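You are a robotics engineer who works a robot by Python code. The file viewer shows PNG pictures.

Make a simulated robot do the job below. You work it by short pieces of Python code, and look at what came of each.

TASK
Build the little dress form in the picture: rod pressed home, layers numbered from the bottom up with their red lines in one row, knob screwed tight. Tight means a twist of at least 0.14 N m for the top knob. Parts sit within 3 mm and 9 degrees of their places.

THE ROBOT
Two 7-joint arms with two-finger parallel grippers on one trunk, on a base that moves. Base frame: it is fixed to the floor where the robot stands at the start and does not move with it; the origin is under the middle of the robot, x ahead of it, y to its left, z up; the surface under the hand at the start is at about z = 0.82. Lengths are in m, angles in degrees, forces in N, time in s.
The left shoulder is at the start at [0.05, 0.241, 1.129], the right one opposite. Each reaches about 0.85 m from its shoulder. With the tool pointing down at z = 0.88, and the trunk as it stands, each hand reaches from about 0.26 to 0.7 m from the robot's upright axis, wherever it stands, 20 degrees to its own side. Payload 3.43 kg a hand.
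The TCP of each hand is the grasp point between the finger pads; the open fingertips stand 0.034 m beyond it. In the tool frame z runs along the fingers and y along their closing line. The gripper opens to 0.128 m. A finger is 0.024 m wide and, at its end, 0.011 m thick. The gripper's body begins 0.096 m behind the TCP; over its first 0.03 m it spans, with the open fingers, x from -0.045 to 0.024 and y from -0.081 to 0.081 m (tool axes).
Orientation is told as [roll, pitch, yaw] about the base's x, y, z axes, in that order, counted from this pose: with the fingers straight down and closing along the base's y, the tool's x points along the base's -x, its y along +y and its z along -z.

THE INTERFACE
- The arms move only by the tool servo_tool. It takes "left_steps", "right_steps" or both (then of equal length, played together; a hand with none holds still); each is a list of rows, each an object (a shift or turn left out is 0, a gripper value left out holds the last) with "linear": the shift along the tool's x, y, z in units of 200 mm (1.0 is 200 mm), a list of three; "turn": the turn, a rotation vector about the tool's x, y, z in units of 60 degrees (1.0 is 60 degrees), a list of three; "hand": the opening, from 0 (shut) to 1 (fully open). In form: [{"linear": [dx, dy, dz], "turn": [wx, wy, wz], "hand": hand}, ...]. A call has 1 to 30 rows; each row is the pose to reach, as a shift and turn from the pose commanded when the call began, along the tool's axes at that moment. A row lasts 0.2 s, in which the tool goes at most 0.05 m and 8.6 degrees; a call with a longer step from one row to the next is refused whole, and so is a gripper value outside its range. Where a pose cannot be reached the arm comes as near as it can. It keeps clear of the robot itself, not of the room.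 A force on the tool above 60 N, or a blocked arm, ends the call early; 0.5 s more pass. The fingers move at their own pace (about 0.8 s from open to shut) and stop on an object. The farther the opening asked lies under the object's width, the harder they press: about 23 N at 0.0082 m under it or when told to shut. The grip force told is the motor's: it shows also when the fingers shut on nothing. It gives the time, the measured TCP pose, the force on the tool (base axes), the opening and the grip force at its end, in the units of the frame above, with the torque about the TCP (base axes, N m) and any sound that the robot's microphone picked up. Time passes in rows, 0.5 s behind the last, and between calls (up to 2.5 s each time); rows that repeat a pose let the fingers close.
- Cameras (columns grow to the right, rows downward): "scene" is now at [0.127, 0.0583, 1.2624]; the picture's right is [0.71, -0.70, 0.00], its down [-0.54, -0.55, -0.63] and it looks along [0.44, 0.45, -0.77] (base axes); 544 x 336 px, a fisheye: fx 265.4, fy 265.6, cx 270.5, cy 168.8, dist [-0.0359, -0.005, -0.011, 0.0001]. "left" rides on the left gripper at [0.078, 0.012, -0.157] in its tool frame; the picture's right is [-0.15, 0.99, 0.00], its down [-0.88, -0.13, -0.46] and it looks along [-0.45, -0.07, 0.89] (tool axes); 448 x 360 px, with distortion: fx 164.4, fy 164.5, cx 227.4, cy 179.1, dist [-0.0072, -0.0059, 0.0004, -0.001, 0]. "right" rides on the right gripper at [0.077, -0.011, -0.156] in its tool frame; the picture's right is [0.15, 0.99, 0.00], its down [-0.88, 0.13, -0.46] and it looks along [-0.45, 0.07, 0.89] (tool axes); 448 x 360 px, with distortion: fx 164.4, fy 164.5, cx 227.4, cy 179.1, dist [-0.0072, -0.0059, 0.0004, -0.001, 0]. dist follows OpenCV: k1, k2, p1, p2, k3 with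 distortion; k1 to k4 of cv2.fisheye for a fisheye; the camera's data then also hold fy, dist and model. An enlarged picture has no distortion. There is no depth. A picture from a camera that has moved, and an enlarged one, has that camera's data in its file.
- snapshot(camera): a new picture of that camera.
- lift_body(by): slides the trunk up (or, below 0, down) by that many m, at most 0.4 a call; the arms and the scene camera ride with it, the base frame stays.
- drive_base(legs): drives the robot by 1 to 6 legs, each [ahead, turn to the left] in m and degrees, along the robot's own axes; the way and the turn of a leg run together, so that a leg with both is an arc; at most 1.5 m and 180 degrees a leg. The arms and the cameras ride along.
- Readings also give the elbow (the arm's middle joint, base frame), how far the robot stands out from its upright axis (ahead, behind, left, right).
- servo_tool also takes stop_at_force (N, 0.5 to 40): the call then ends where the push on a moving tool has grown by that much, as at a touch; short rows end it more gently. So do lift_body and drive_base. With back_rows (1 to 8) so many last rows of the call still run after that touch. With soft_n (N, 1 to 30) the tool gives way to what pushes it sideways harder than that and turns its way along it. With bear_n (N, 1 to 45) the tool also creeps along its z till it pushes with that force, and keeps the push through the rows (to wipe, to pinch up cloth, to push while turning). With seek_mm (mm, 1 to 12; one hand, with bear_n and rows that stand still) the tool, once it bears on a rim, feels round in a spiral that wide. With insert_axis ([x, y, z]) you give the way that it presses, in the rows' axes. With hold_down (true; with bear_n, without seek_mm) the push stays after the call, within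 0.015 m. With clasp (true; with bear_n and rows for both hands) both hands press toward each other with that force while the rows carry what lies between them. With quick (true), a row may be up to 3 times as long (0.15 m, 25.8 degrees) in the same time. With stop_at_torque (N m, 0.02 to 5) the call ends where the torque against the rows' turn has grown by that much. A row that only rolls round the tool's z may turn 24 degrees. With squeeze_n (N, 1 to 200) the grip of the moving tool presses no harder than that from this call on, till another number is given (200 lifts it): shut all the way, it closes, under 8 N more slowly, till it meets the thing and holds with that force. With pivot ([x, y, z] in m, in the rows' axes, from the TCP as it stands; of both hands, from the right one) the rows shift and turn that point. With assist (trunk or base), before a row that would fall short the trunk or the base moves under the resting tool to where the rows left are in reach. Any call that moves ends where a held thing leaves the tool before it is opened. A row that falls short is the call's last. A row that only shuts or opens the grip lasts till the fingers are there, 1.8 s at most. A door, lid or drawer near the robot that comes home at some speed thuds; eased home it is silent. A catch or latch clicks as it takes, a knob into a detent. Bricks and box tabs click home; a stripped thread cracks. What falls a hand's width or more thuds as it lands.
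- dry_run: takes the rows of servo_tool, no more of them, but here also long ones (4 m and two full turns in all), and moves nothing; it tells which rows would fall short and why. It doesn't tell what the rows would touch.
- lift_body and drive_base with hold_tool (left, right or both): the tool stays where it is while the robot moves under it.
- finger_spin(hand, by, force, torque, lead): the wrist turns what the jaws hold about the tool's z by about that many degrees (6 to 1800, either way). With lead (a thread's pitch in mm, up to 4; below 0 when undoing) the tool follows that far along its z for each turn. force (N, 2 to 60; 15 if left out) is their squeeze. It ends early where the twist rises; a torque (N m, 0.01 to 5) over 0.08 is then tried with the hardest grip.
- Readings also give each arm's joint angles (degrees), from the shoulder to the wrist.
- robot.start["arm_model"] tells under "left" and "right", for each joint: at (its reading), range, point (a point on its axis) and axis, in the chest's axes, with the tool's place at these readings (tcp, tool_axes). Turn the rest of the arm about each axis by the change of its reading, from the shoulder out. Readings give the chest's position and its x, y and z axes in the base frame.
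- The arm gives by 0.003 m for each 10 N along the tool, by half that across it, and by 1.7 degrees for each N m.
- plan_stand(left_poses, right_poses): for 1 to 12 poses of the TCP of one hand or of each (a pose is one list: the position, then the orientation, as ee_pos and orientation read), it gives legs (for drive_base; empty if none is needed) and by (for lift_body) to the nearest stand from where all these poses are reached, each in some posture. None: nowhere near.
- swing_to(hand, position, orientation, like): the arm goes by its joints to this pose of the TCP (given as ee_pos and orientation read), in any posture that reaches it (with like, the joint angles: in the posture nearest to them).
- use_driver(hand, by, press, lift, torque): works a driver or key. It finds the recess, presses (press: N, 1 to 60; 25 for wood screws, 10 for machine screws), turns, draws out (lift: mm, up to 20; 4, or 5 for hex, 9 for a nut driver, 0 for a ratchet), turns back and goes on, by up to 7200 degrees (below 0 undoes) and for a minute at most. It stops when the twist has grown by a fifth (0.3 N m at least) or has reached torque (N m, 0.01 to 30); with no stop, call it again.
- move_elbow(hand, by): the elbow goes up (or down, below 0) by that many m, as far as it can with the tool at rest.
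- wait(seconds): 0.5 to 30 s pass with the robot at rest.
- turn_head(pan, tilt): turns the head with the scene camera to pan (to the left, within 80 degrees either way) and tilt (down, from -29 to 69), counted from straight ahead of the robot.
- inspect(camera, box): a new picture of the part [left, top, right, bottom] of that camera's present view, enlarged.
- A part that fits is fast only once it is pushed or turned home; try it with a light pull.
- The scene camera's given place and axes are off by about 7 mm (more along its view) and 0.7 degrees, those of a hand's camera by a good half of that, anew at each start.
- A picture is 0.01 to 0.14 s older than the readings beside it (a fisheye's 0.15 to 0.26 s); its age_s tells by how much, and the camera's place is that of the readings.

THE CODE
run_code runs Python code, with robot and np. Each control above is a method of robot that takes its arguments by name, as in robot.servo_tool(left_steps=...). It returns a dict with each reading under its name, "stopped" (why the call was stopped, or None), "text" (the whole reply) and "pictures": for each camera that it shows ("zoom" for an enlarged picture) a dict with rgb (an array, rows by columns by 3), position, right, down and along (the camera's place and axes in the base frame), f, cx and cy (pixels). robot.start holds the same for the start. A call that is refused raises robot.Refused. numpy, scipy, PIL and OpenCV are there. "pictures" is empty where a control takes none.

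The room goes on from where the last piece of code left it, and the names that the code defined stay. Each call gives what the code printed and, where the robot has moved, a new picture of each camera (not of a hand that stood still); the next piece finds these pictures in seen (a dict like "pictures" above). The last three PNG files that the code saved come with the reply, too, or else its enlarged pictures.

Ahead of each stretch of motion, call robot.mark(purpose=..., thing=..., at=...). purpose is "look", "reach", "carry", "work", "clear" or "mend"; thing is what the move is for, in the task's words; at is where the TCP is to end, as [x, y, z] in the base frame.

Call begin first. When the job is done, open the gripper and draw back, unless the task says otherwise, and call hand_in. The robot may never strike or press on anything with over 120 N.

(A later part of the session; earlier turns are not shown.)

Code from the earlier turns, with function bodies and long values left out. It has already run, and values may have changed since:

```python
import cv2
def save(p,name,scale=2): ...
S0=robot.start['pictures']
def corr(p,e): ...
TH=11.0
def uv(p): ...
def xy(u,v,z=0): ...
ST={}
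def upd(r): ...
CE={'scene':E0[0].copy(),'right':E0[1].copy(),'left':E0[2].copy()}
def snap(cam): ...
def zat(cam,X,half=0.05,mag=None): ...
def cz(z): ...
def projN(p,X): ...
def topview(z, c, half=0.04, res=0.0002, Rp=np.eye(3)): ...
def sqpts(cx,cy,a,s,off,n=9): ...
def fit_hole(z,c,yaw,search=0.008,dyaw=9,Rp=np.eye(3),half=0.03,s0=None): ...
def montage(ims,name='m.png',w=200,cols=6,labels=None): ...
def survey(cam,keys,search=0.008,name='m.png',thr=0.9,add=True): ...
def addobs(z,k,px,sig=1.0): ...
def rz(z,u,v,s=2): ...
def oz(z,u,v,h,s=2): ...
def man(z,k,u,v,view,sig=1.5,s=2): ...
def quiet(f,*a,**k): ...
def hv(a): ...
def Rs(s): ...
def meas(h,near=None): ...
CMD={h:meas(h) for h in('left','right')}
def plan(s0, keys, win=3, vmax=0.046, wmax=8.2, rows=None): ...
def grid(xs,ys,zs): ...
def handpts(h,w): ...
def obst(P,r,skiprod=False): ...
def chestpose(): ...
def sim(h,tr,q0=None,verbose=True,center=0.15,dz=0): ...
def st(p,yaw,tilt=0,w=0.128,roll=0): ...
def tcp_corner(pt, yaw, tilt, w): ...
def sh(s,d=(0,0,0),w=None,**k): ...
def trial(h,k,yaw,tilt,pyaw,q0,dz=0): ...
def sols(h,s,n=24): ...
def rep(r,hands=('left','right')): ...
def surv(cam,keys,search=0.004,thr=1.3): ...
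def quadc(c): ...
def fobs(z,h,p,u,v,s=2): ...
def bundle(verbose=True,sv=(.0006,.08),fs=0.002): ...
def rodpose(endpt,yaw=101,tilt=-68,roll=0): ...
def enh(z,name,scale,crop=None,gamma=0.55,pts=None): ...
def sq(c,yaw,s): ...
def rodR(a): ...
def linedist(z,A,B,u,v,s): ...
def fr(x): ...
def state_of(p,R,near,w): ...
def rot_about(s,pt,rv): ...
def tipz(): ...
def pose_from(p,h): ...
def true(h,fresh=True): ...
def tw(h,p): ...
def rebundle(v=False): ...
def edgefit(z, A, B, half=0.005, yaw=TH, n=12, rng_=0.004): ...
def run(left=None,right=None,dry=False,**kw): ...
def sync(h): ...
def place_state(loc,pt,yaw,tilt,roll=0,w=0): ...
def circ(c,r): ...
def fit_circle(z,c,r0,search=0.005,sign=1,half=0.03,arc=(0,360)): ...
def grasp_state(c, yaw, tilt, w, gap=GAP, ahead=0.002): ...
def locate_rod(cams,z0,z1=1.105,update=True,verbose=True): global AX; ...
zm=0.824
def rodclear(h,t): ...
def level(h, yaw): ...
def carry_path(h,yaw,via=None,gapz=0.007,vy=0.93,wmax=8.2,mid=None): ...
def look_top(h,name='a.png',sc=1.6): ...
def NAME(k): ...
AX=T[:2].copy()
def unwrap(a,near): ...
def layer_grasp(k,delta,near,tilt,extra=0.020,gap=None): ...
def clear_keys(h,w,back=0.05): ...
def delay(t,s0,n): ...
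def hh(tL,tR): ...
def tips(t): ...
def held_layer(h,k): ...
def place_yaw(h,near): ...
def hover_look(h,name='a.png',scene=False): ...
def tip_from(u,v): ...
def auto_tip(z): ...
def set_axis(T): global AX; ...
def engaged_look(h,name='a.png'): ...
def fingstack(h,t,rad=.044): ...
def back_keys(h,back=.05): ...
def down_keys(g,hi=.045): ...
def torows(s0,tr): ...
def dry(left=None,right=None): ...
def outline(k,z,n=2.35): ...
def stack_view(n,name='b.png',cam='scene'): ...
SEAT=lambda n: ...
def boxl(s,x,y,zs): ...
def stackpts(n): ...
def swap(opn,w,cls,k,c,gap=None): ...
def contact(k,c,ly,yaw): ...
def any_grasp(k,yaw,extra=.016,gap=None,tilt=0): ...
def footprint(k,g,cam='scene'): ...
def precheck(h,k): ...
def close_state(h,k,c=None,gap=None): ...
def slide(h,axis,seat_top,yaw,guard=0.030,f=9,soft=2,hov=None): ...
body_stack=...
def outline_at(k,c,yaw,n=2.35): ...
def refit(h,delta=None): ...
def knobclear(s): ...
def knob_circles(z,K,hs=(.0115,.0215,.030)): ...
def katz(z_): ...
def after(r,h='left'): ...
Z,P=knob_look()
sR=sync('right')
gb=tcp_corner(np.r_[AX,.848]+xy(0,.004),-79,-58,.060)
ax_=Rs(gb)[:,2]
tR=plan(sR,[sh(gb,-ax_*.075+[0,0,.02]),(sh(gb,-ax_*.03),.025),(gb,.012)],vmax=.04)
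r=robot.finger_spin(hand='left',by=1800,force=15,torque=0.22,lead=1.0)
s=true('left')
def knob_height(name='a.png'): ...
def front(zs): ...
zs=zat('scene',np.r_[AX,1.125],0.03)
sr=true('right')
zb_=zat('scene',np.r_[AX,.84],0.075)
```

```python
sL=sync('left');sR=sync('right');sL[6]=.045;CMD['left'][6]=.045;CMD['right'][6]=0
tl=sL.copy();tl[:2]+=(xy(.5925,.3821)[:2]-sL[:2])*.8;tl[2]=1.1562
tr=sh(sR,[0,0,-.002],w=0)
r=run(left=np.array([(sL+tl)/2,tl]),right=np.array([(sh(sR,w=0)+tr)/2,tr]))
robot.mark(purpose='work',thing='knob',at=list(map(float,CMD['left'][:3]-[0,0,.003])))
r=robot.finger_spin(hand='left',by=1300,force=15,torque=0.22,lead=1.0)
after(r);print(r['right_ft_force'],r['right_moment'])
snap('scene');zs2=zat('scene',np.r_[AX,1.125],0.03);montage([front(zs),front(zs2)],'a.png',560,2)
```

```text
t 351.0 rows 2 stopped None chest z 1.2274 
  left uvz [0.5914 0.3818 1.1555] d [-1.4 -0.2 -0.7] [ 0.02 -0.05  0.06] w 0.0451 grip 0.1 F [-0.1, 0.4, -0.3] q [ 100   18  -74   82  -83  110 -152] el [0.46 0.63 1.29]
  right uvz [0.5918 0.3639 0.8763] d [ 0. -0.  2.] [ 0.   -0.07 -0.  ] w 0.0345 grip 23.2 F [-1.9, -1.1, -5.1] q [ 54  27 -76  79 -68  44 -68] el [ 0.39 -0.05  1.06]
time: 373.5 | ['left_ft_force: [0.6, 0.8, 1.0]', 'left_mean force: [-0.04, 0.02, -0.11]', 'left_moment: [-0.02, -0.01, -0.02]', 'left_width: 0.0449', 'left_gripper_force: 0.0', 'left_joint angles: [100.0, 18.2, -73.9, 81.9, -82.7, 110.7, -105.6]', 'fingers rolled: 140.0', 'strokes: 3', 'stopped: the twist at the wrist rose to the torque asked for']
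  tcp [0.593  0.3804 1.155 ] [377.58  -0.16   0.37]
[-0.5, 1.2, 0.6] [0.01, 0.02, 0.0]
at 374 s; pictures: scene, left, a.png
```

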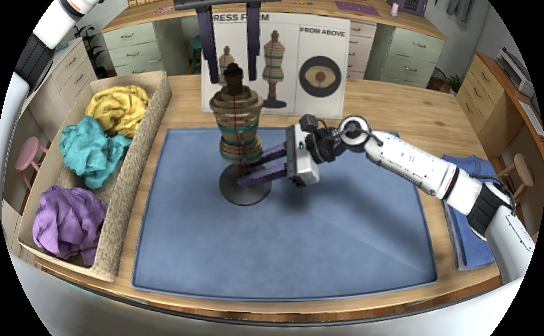

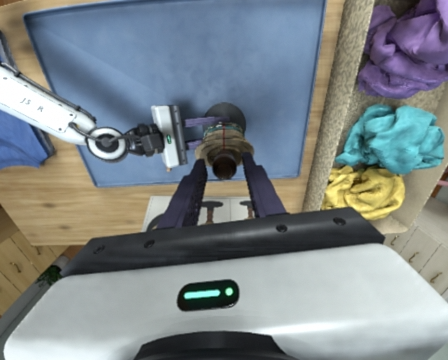

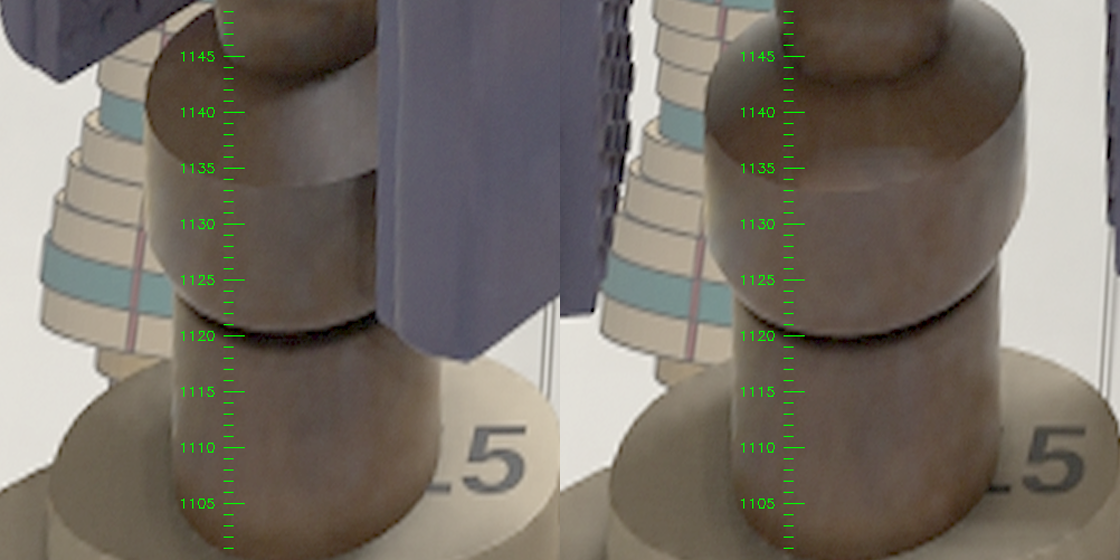

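```python
p=snap('scene')
# card plane: foot line on the table, lean from two views of its top right corner
pc=corr(p,CE['scene']);s0c=corr(S0['scene'],CE['scene'])
zc_=robot.inspect(camera='scene',box=[196,4,356,120])['pictures']['zoom'];zc_['cam']='scene';save(zc_,'b.png',1.5)
zt_=robot.inspect(camera='scene',box=[252,18,298,64])['pictures']['zoom'];zt_['cam']='scene';enh(zt_,'a.png',2,gamma=.7)
```

```text
at 374 s; pictures: b.png, a.png
```

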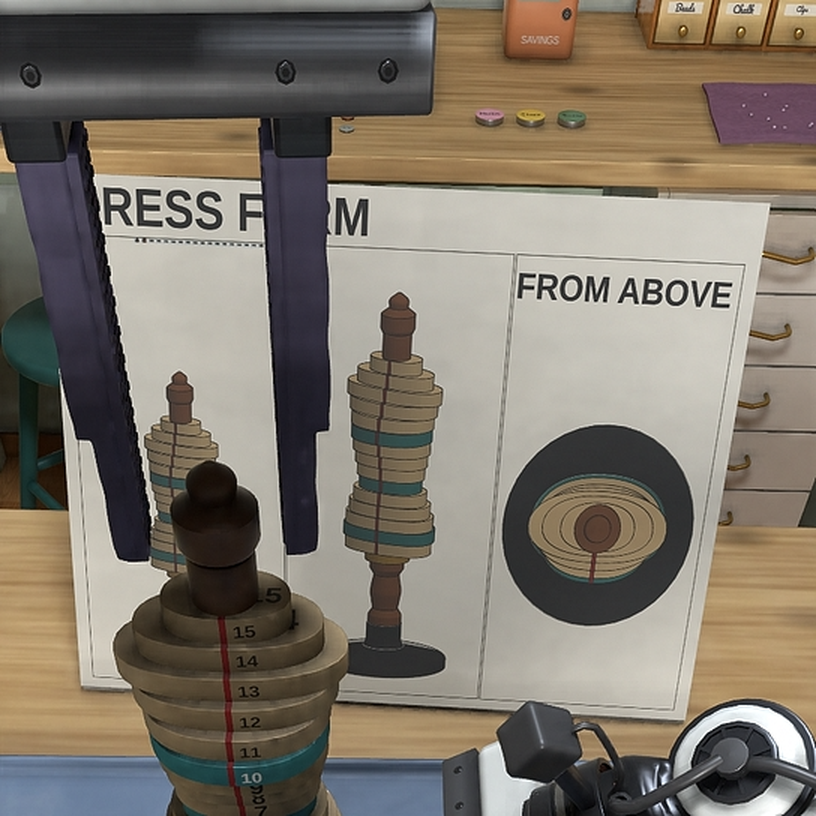

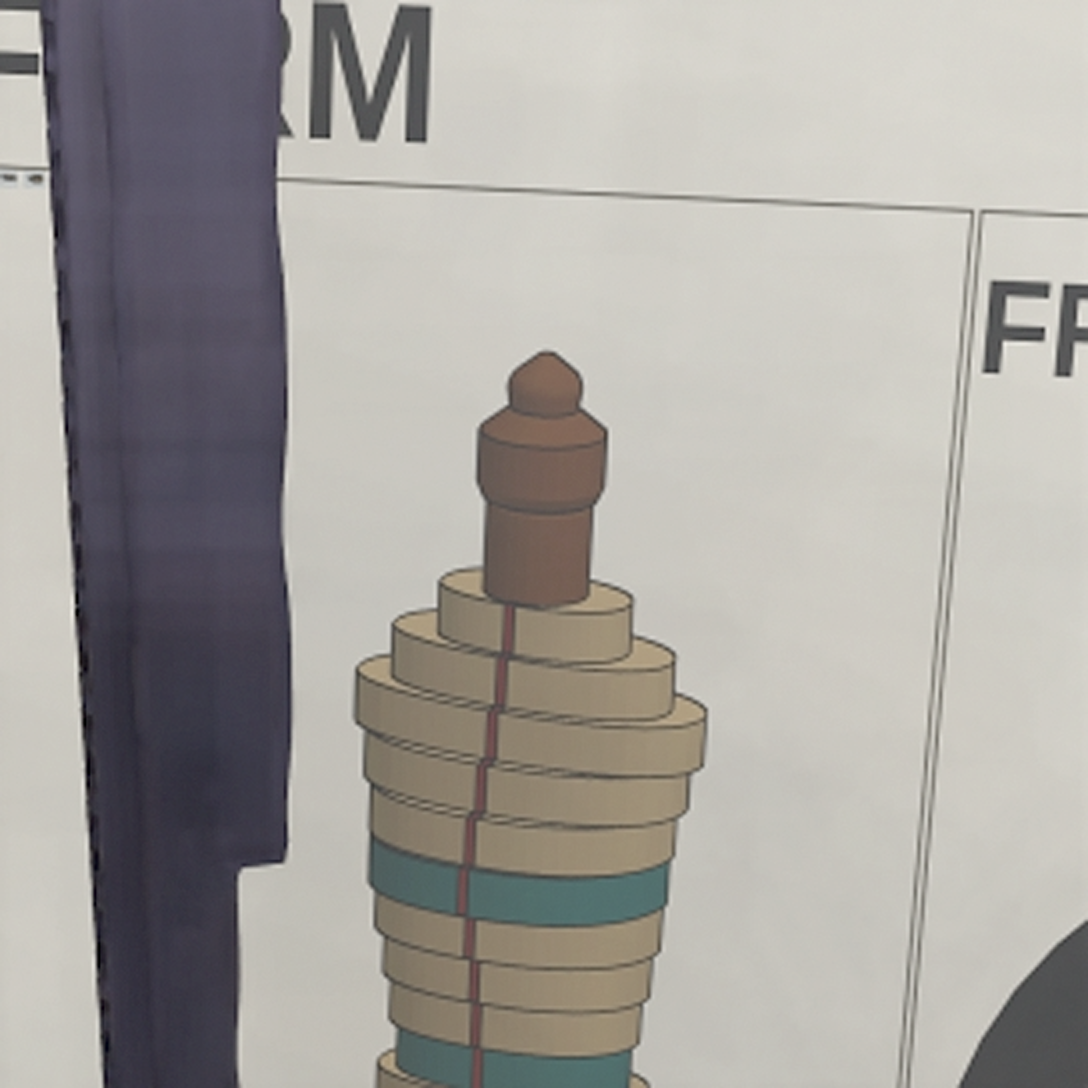

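```python
sL=sync('left');sR=sync('right')
print(np.round(uv(sL[:3]),4),sL,np.round(uv(sR[:3]),4),sR)
print(ST['left_joint angles'],ST['right_joint angles'],ST.get('chest position'))
p=snap('scene');save(p,'sc.png',2)
```

```text
[0.593  0.3804 1.155 ] [  0.5095   0.4866   1.155  377.5762  -0.1611   0.3712   0.0449] [0.5931 0.363  0.8763] [  0.5129   0.4695   0.8763 -79.2873 -58.0774  -0.1765   0.    ]
[100.0, 18.2, -73.9, 81.9, -82.7, 110.7, -105.6] [53.4, 26.8, -76.0, 78.8, -67.7, 43.9, -68.6] [0.052, 0.3388, 1.2276]
at 374 s; pictures: sc.png
```

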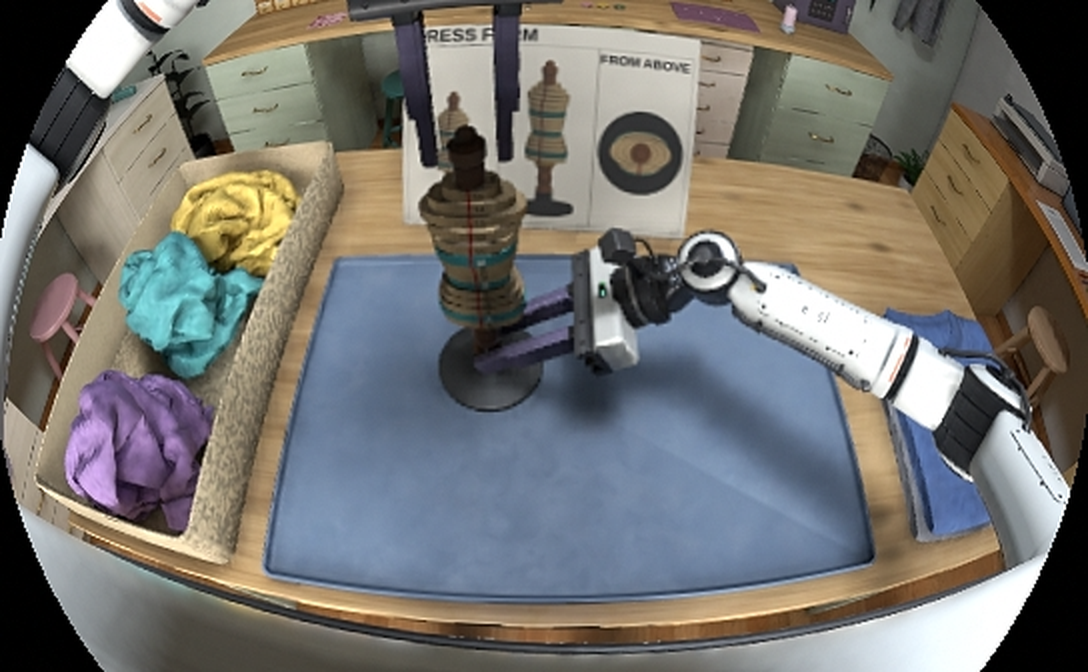

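```python
sL=CMD['left'].copy();sR=CMD['right'].copy()
xL=Rs(sL)[:,0];zR=Rs(sR)[:,2]
print('xL',uv(xL),'zR',uv(zR))
l1=sh(sL,xL*0.045+np.array([0,0,0.022]),w=0.075,tilt=4)
l2=st(xy(0.47,0.52,1.17),sL[3]-5,8,0.075)
tL=plan(sL,[(sh(sL,w=0.06),None,1),(l1,0.02),(l2,0.035)])
r0=sh(sR,w=0.065)
r1=sh(r0,-zR*0.045)
r2=sh(r1,-zR*0.05+xy(0,-0.015,0))
r3=st(xy(0.54,0.17,0.99),sR[3]+8,sR[4]+10,0.065)
tR=plan(sR,[(r0,None,4),(r1,0.018),(r2,0.03),(r3,0.04)])
sim('left',tL);sim('right',tR)
print(hh(tL,tR))
for s in tR: print(np.round(uv(s[:3]),3),round(s[6],3),body_stack(s,15))
for s in tL: print(np.round(uv(s[:3]),3),np.round(s[3:6],1),round(s[6],3))
dry(left=tL,right=tR)
```

```text
xL [-0.9934 -0.1145  0.0028] zR [ 0.0012  0.8488 -0.5288]
 left n=12 err=0.0 margin=(np.float64(15.0), 6, 0) q=[ 127   54  -94  124  -65   97 -106] el=[0.34 0.8  1.34] [('fing-rod', 19, 0), ('body-rod', 118, 0), ('body-stack', 132, 0)]
 right n=15 err=0.0 margin=(np.float64(43.0), 4, 14) q=[ 61  57 -67 101 -62  69 -67] el=[ 0.32 -0.18  1.15] [('fing-rod', 0, 0), ('body-stack', 42, 0), ('cam-stack', 49, 0)]
[ 85  85  84  87  95 110 137 176 223 267 283 296 307 315 318]
[0.593 0.363 0.876] 0.003 [('fing', 24), ('body', 44), ('cam', 52), ('wrist', 66)]
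[0.593 0.363 0.876] 0.011 [('fing', 24), ('body', 44), ('cam', 52), ('wrist', 66)]
[0.593 0.363 0.876] 0.024 [('fing', 25), ('body', 44), ('cam', 52), ('wrist', 66)]
[0.593 0.363 0.876] 0.04 [('fing', 27), ('body', 44), ('cam', 52), ('wrist', 66)]
[0.593 0.361 0.878] 0.054 [('fing', 29), ('body', 46), ('cam', 54), ('wrist', 68)]
[0.593 0.354 0.882] 0.062 [('fing', 31), ('body', 53), ('cam', 60), ('wrist', 76)]
[0.593 0.341 0.89 ] 0.065 [('fing', 31), ('body', 66), ('cam', 72), ('wrist', 89)]
[0.593 0.323 0.9  ] 0.065 [('fing', 32), ('body', 86), ('cam', 90), ('wrist', 110)]
[0.593 0.3   0.911] 0.065 [('fing', 34), ('body', 110), ('cam', 113), ('wrist', 134)]
[0.589 0.273 0.925] 0.065 [('fing', 41), ('body', 139), ('cam', 139), ('wrist', 159)]
[0.579 0.245 0.942] 0.065 [('fing', 61), ('body', 164), ('cam', 166), ('wrist', 181)]
[0.564 0.215 0.961] 0.065 [('fing', 87), ('body', 183), ('cam', 193), ('wrist', 204)]
[0.551 0.19  0.977] 0.065 [('fing', 111), ('body', 200), ('cam', 217), ('wrist', 225)]
[0.543 0.175 0.987] 0.065 [('fing', 127), ('body', 210), ('cam', 232), ('wrist', 238)]
[0.54 0.17 0.99] 0.065 [('fing', 132), ('body', 214), ('cam', 237), ('wrist', 242)]
[0.593 0.38  1.155] [377.6  -0.2   0.4] 0.047
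[0.591 0.38  1.156] [377.6   0.    0.4] 0.053
[0.583 0.379 1.16 ] [377.6   0.8   0.4] 0.061
[0.57  0.378 1.166] [377.6   2.    0.4] 0.068
[0.554 0.383 1.172] [377.4   3.3   0.4] 0.072
[0.538 0.397 1.175] [376.8   4.4   0.3] 0.074
[0.523 0.422 1.175] [376.    5.3   0.3] 0.075
[0.508 0.45  1.173] [375.    6.1   0.2] 0.075
[0.493 0.478 1.172] [374.    6.8   0.1] 0.075
[0.48  0.501 1.171] [373.2   7.5   0. ] 0.075
[0.473 0.515 1.17 ] [372.7   7.9   0. ] 0.075
[0.47 0.52 1.17] [372.6   8.    0. ] 0.075
dry: every row is in reach
at 374 s; pictures: scene
```

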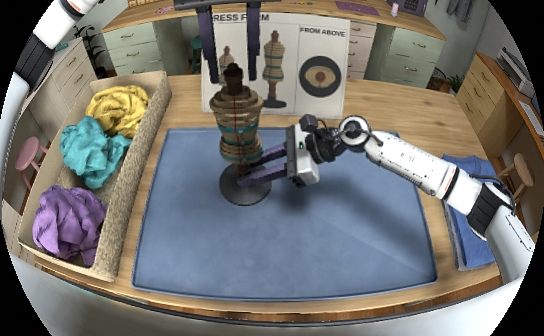

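```python
tR2=tR.copy();tR2[:,6]=0.065;tR2=tR2[1:]
tL2=tL.copy();tL2[:,6]=0.075;tL2=np.vstack([tL2[:1],tL2])
robot.mark(purpose='clear',thing='finished dress form',at=[float(a) for a in tL2[-1,:3]])
r=run(left=tL2,right=tR2)
```

```text
t 377.8 rows 14 stopped None chest z 1.2277 
  left uvz [0.4687 0.5201 1.1699] d [-1.3  0.1 -0.1] [-0.02 -0.14  0.07] w 0.0749 grip 0.1 F [0.5, 0.7, -0.1] q [ 115   54  -80  124  -68  104 -103] el [0.36 0.8  1.32]
  right uvz [0.5404 0.1692 0.9918] d [ 0.4 -0.8  1.8] [-0.21 -0.08 -0.14] w 0.0653 grip 0.0 F [0.4, 0.2, 0.6] q [ 63  58 -68 101 -61  68 -68] el [ 0.32 -0.18  1.15]
at 378 s; pictures: scene, right, left
```

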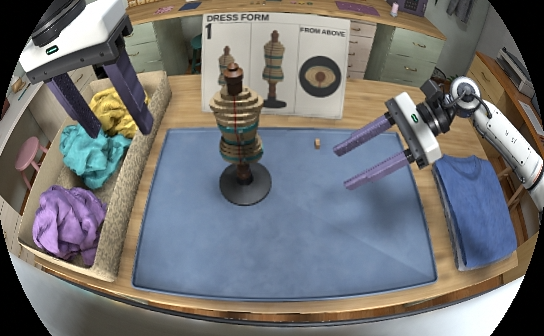

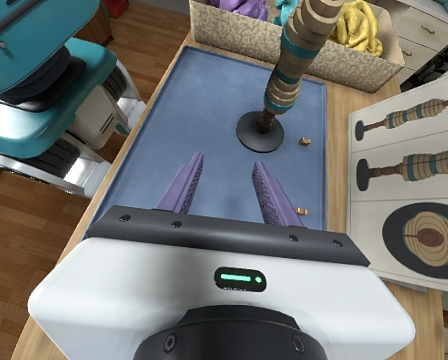

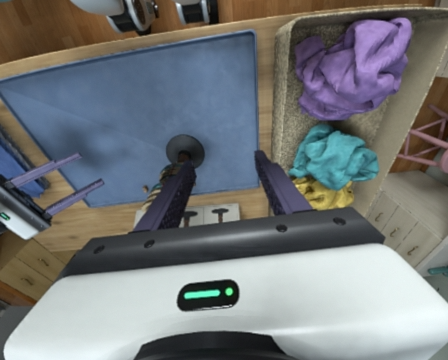

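```python
z1=robot.inspect(camera='scene',box=[195,50,285,215])['pictures']['zoom'];save(z1,'f1.png',1)
z2=robot.inspect(camera='right',box=[275,120,335,230])['pictures']['zoom'];save(z2,'f2.png',1)
z3=robot.inspect(camera='scene',box=[195,5,355,125])['pictures']['zoom'];save(z3,'f3.png',1)
print(z1['rgb'].shape,z2['rgb'].shape,z3['rgb'].shape)
```

```text
(544, 544, 3) (358, 448, 3) (544, 544, 3)
at 378 s; pictures: f1.png, f2.png, f3.png
```

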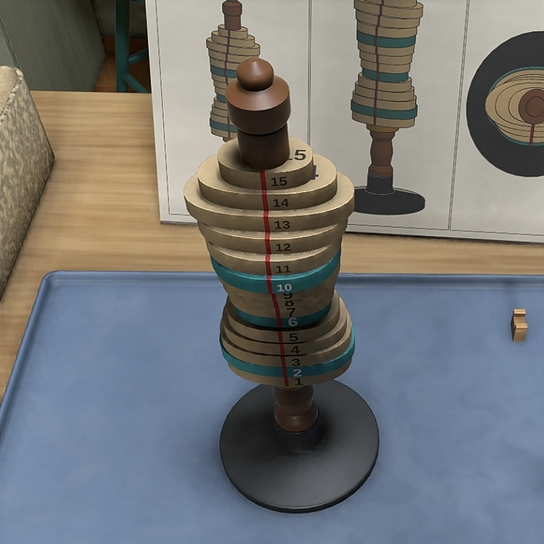

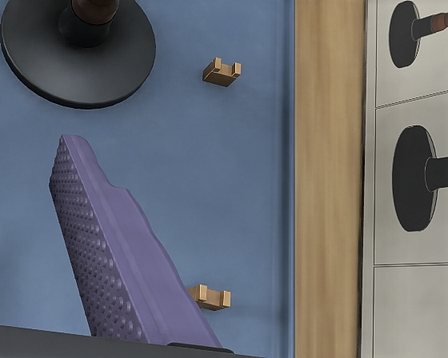

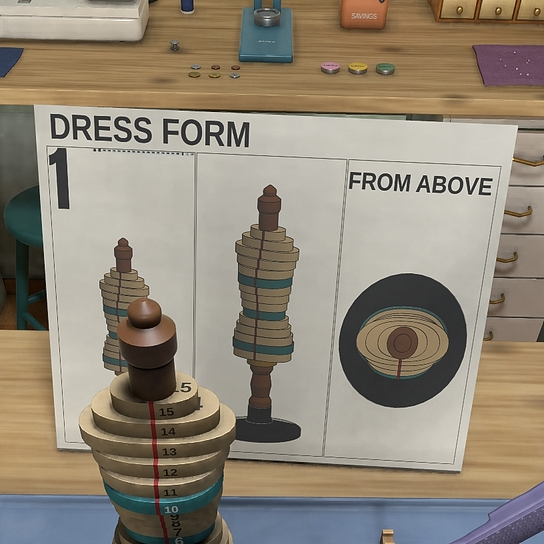

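```python
z1=robot.inspect(camera='right',box=[235,0,365,150])['pictures']['zoom'];save(z1,'g1.png',2)
z2=robot.inspect(camera='scene',box=[207,55,265,115])['pictures']['zoom'];save(z2,'g2.png',1)
z3=robot.inspect(camera='scene',box=[210,110,275,185])['pictures']['zoom'];save(z3,'g3.png',1)
```

```text
at 378 s; pictures: g1.png, g2.png, g3.png
```

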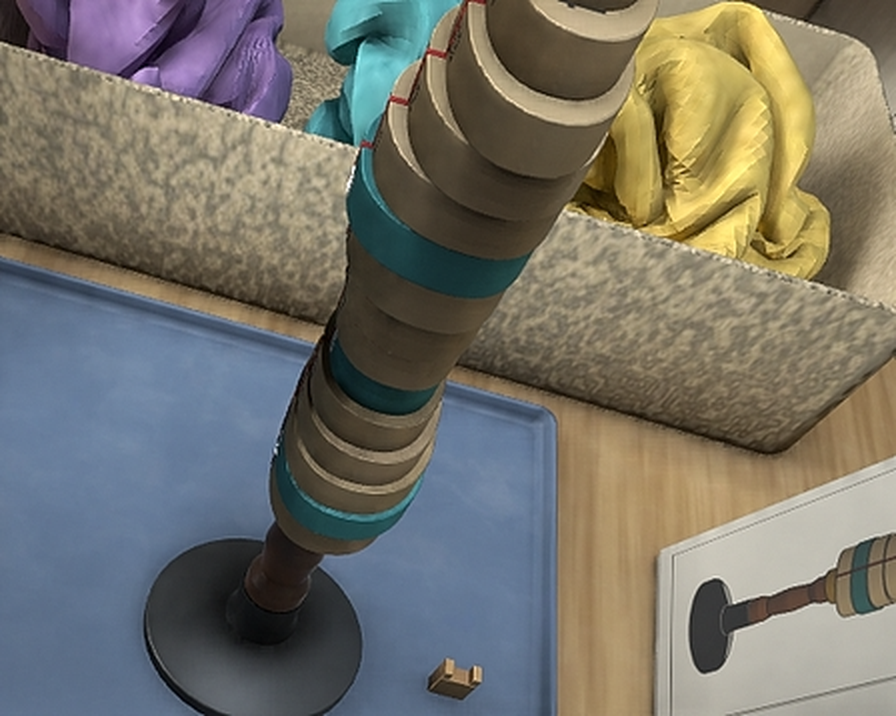

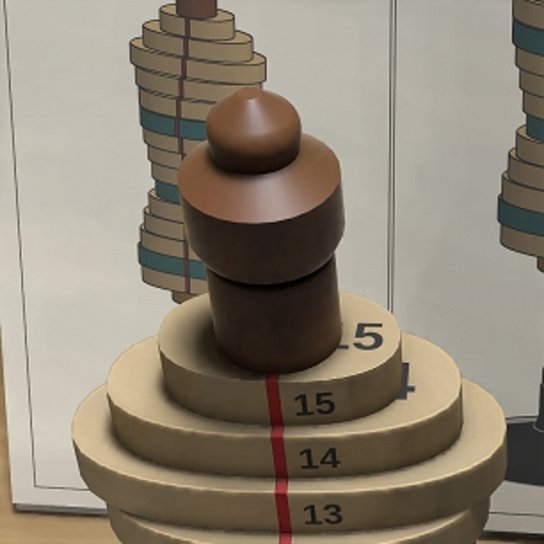

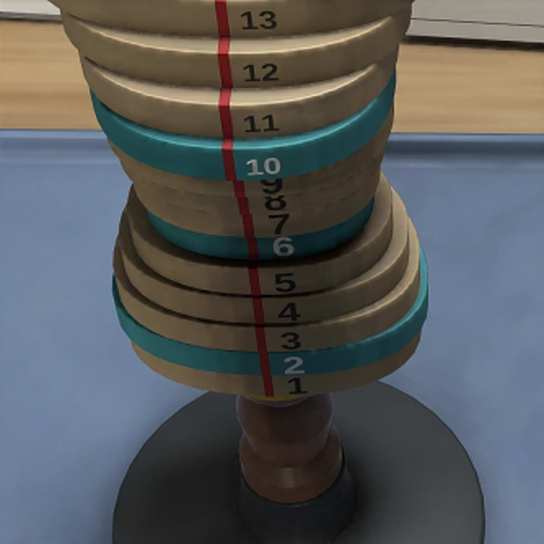

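Request:
hand_in()

```text
Handed in.
```

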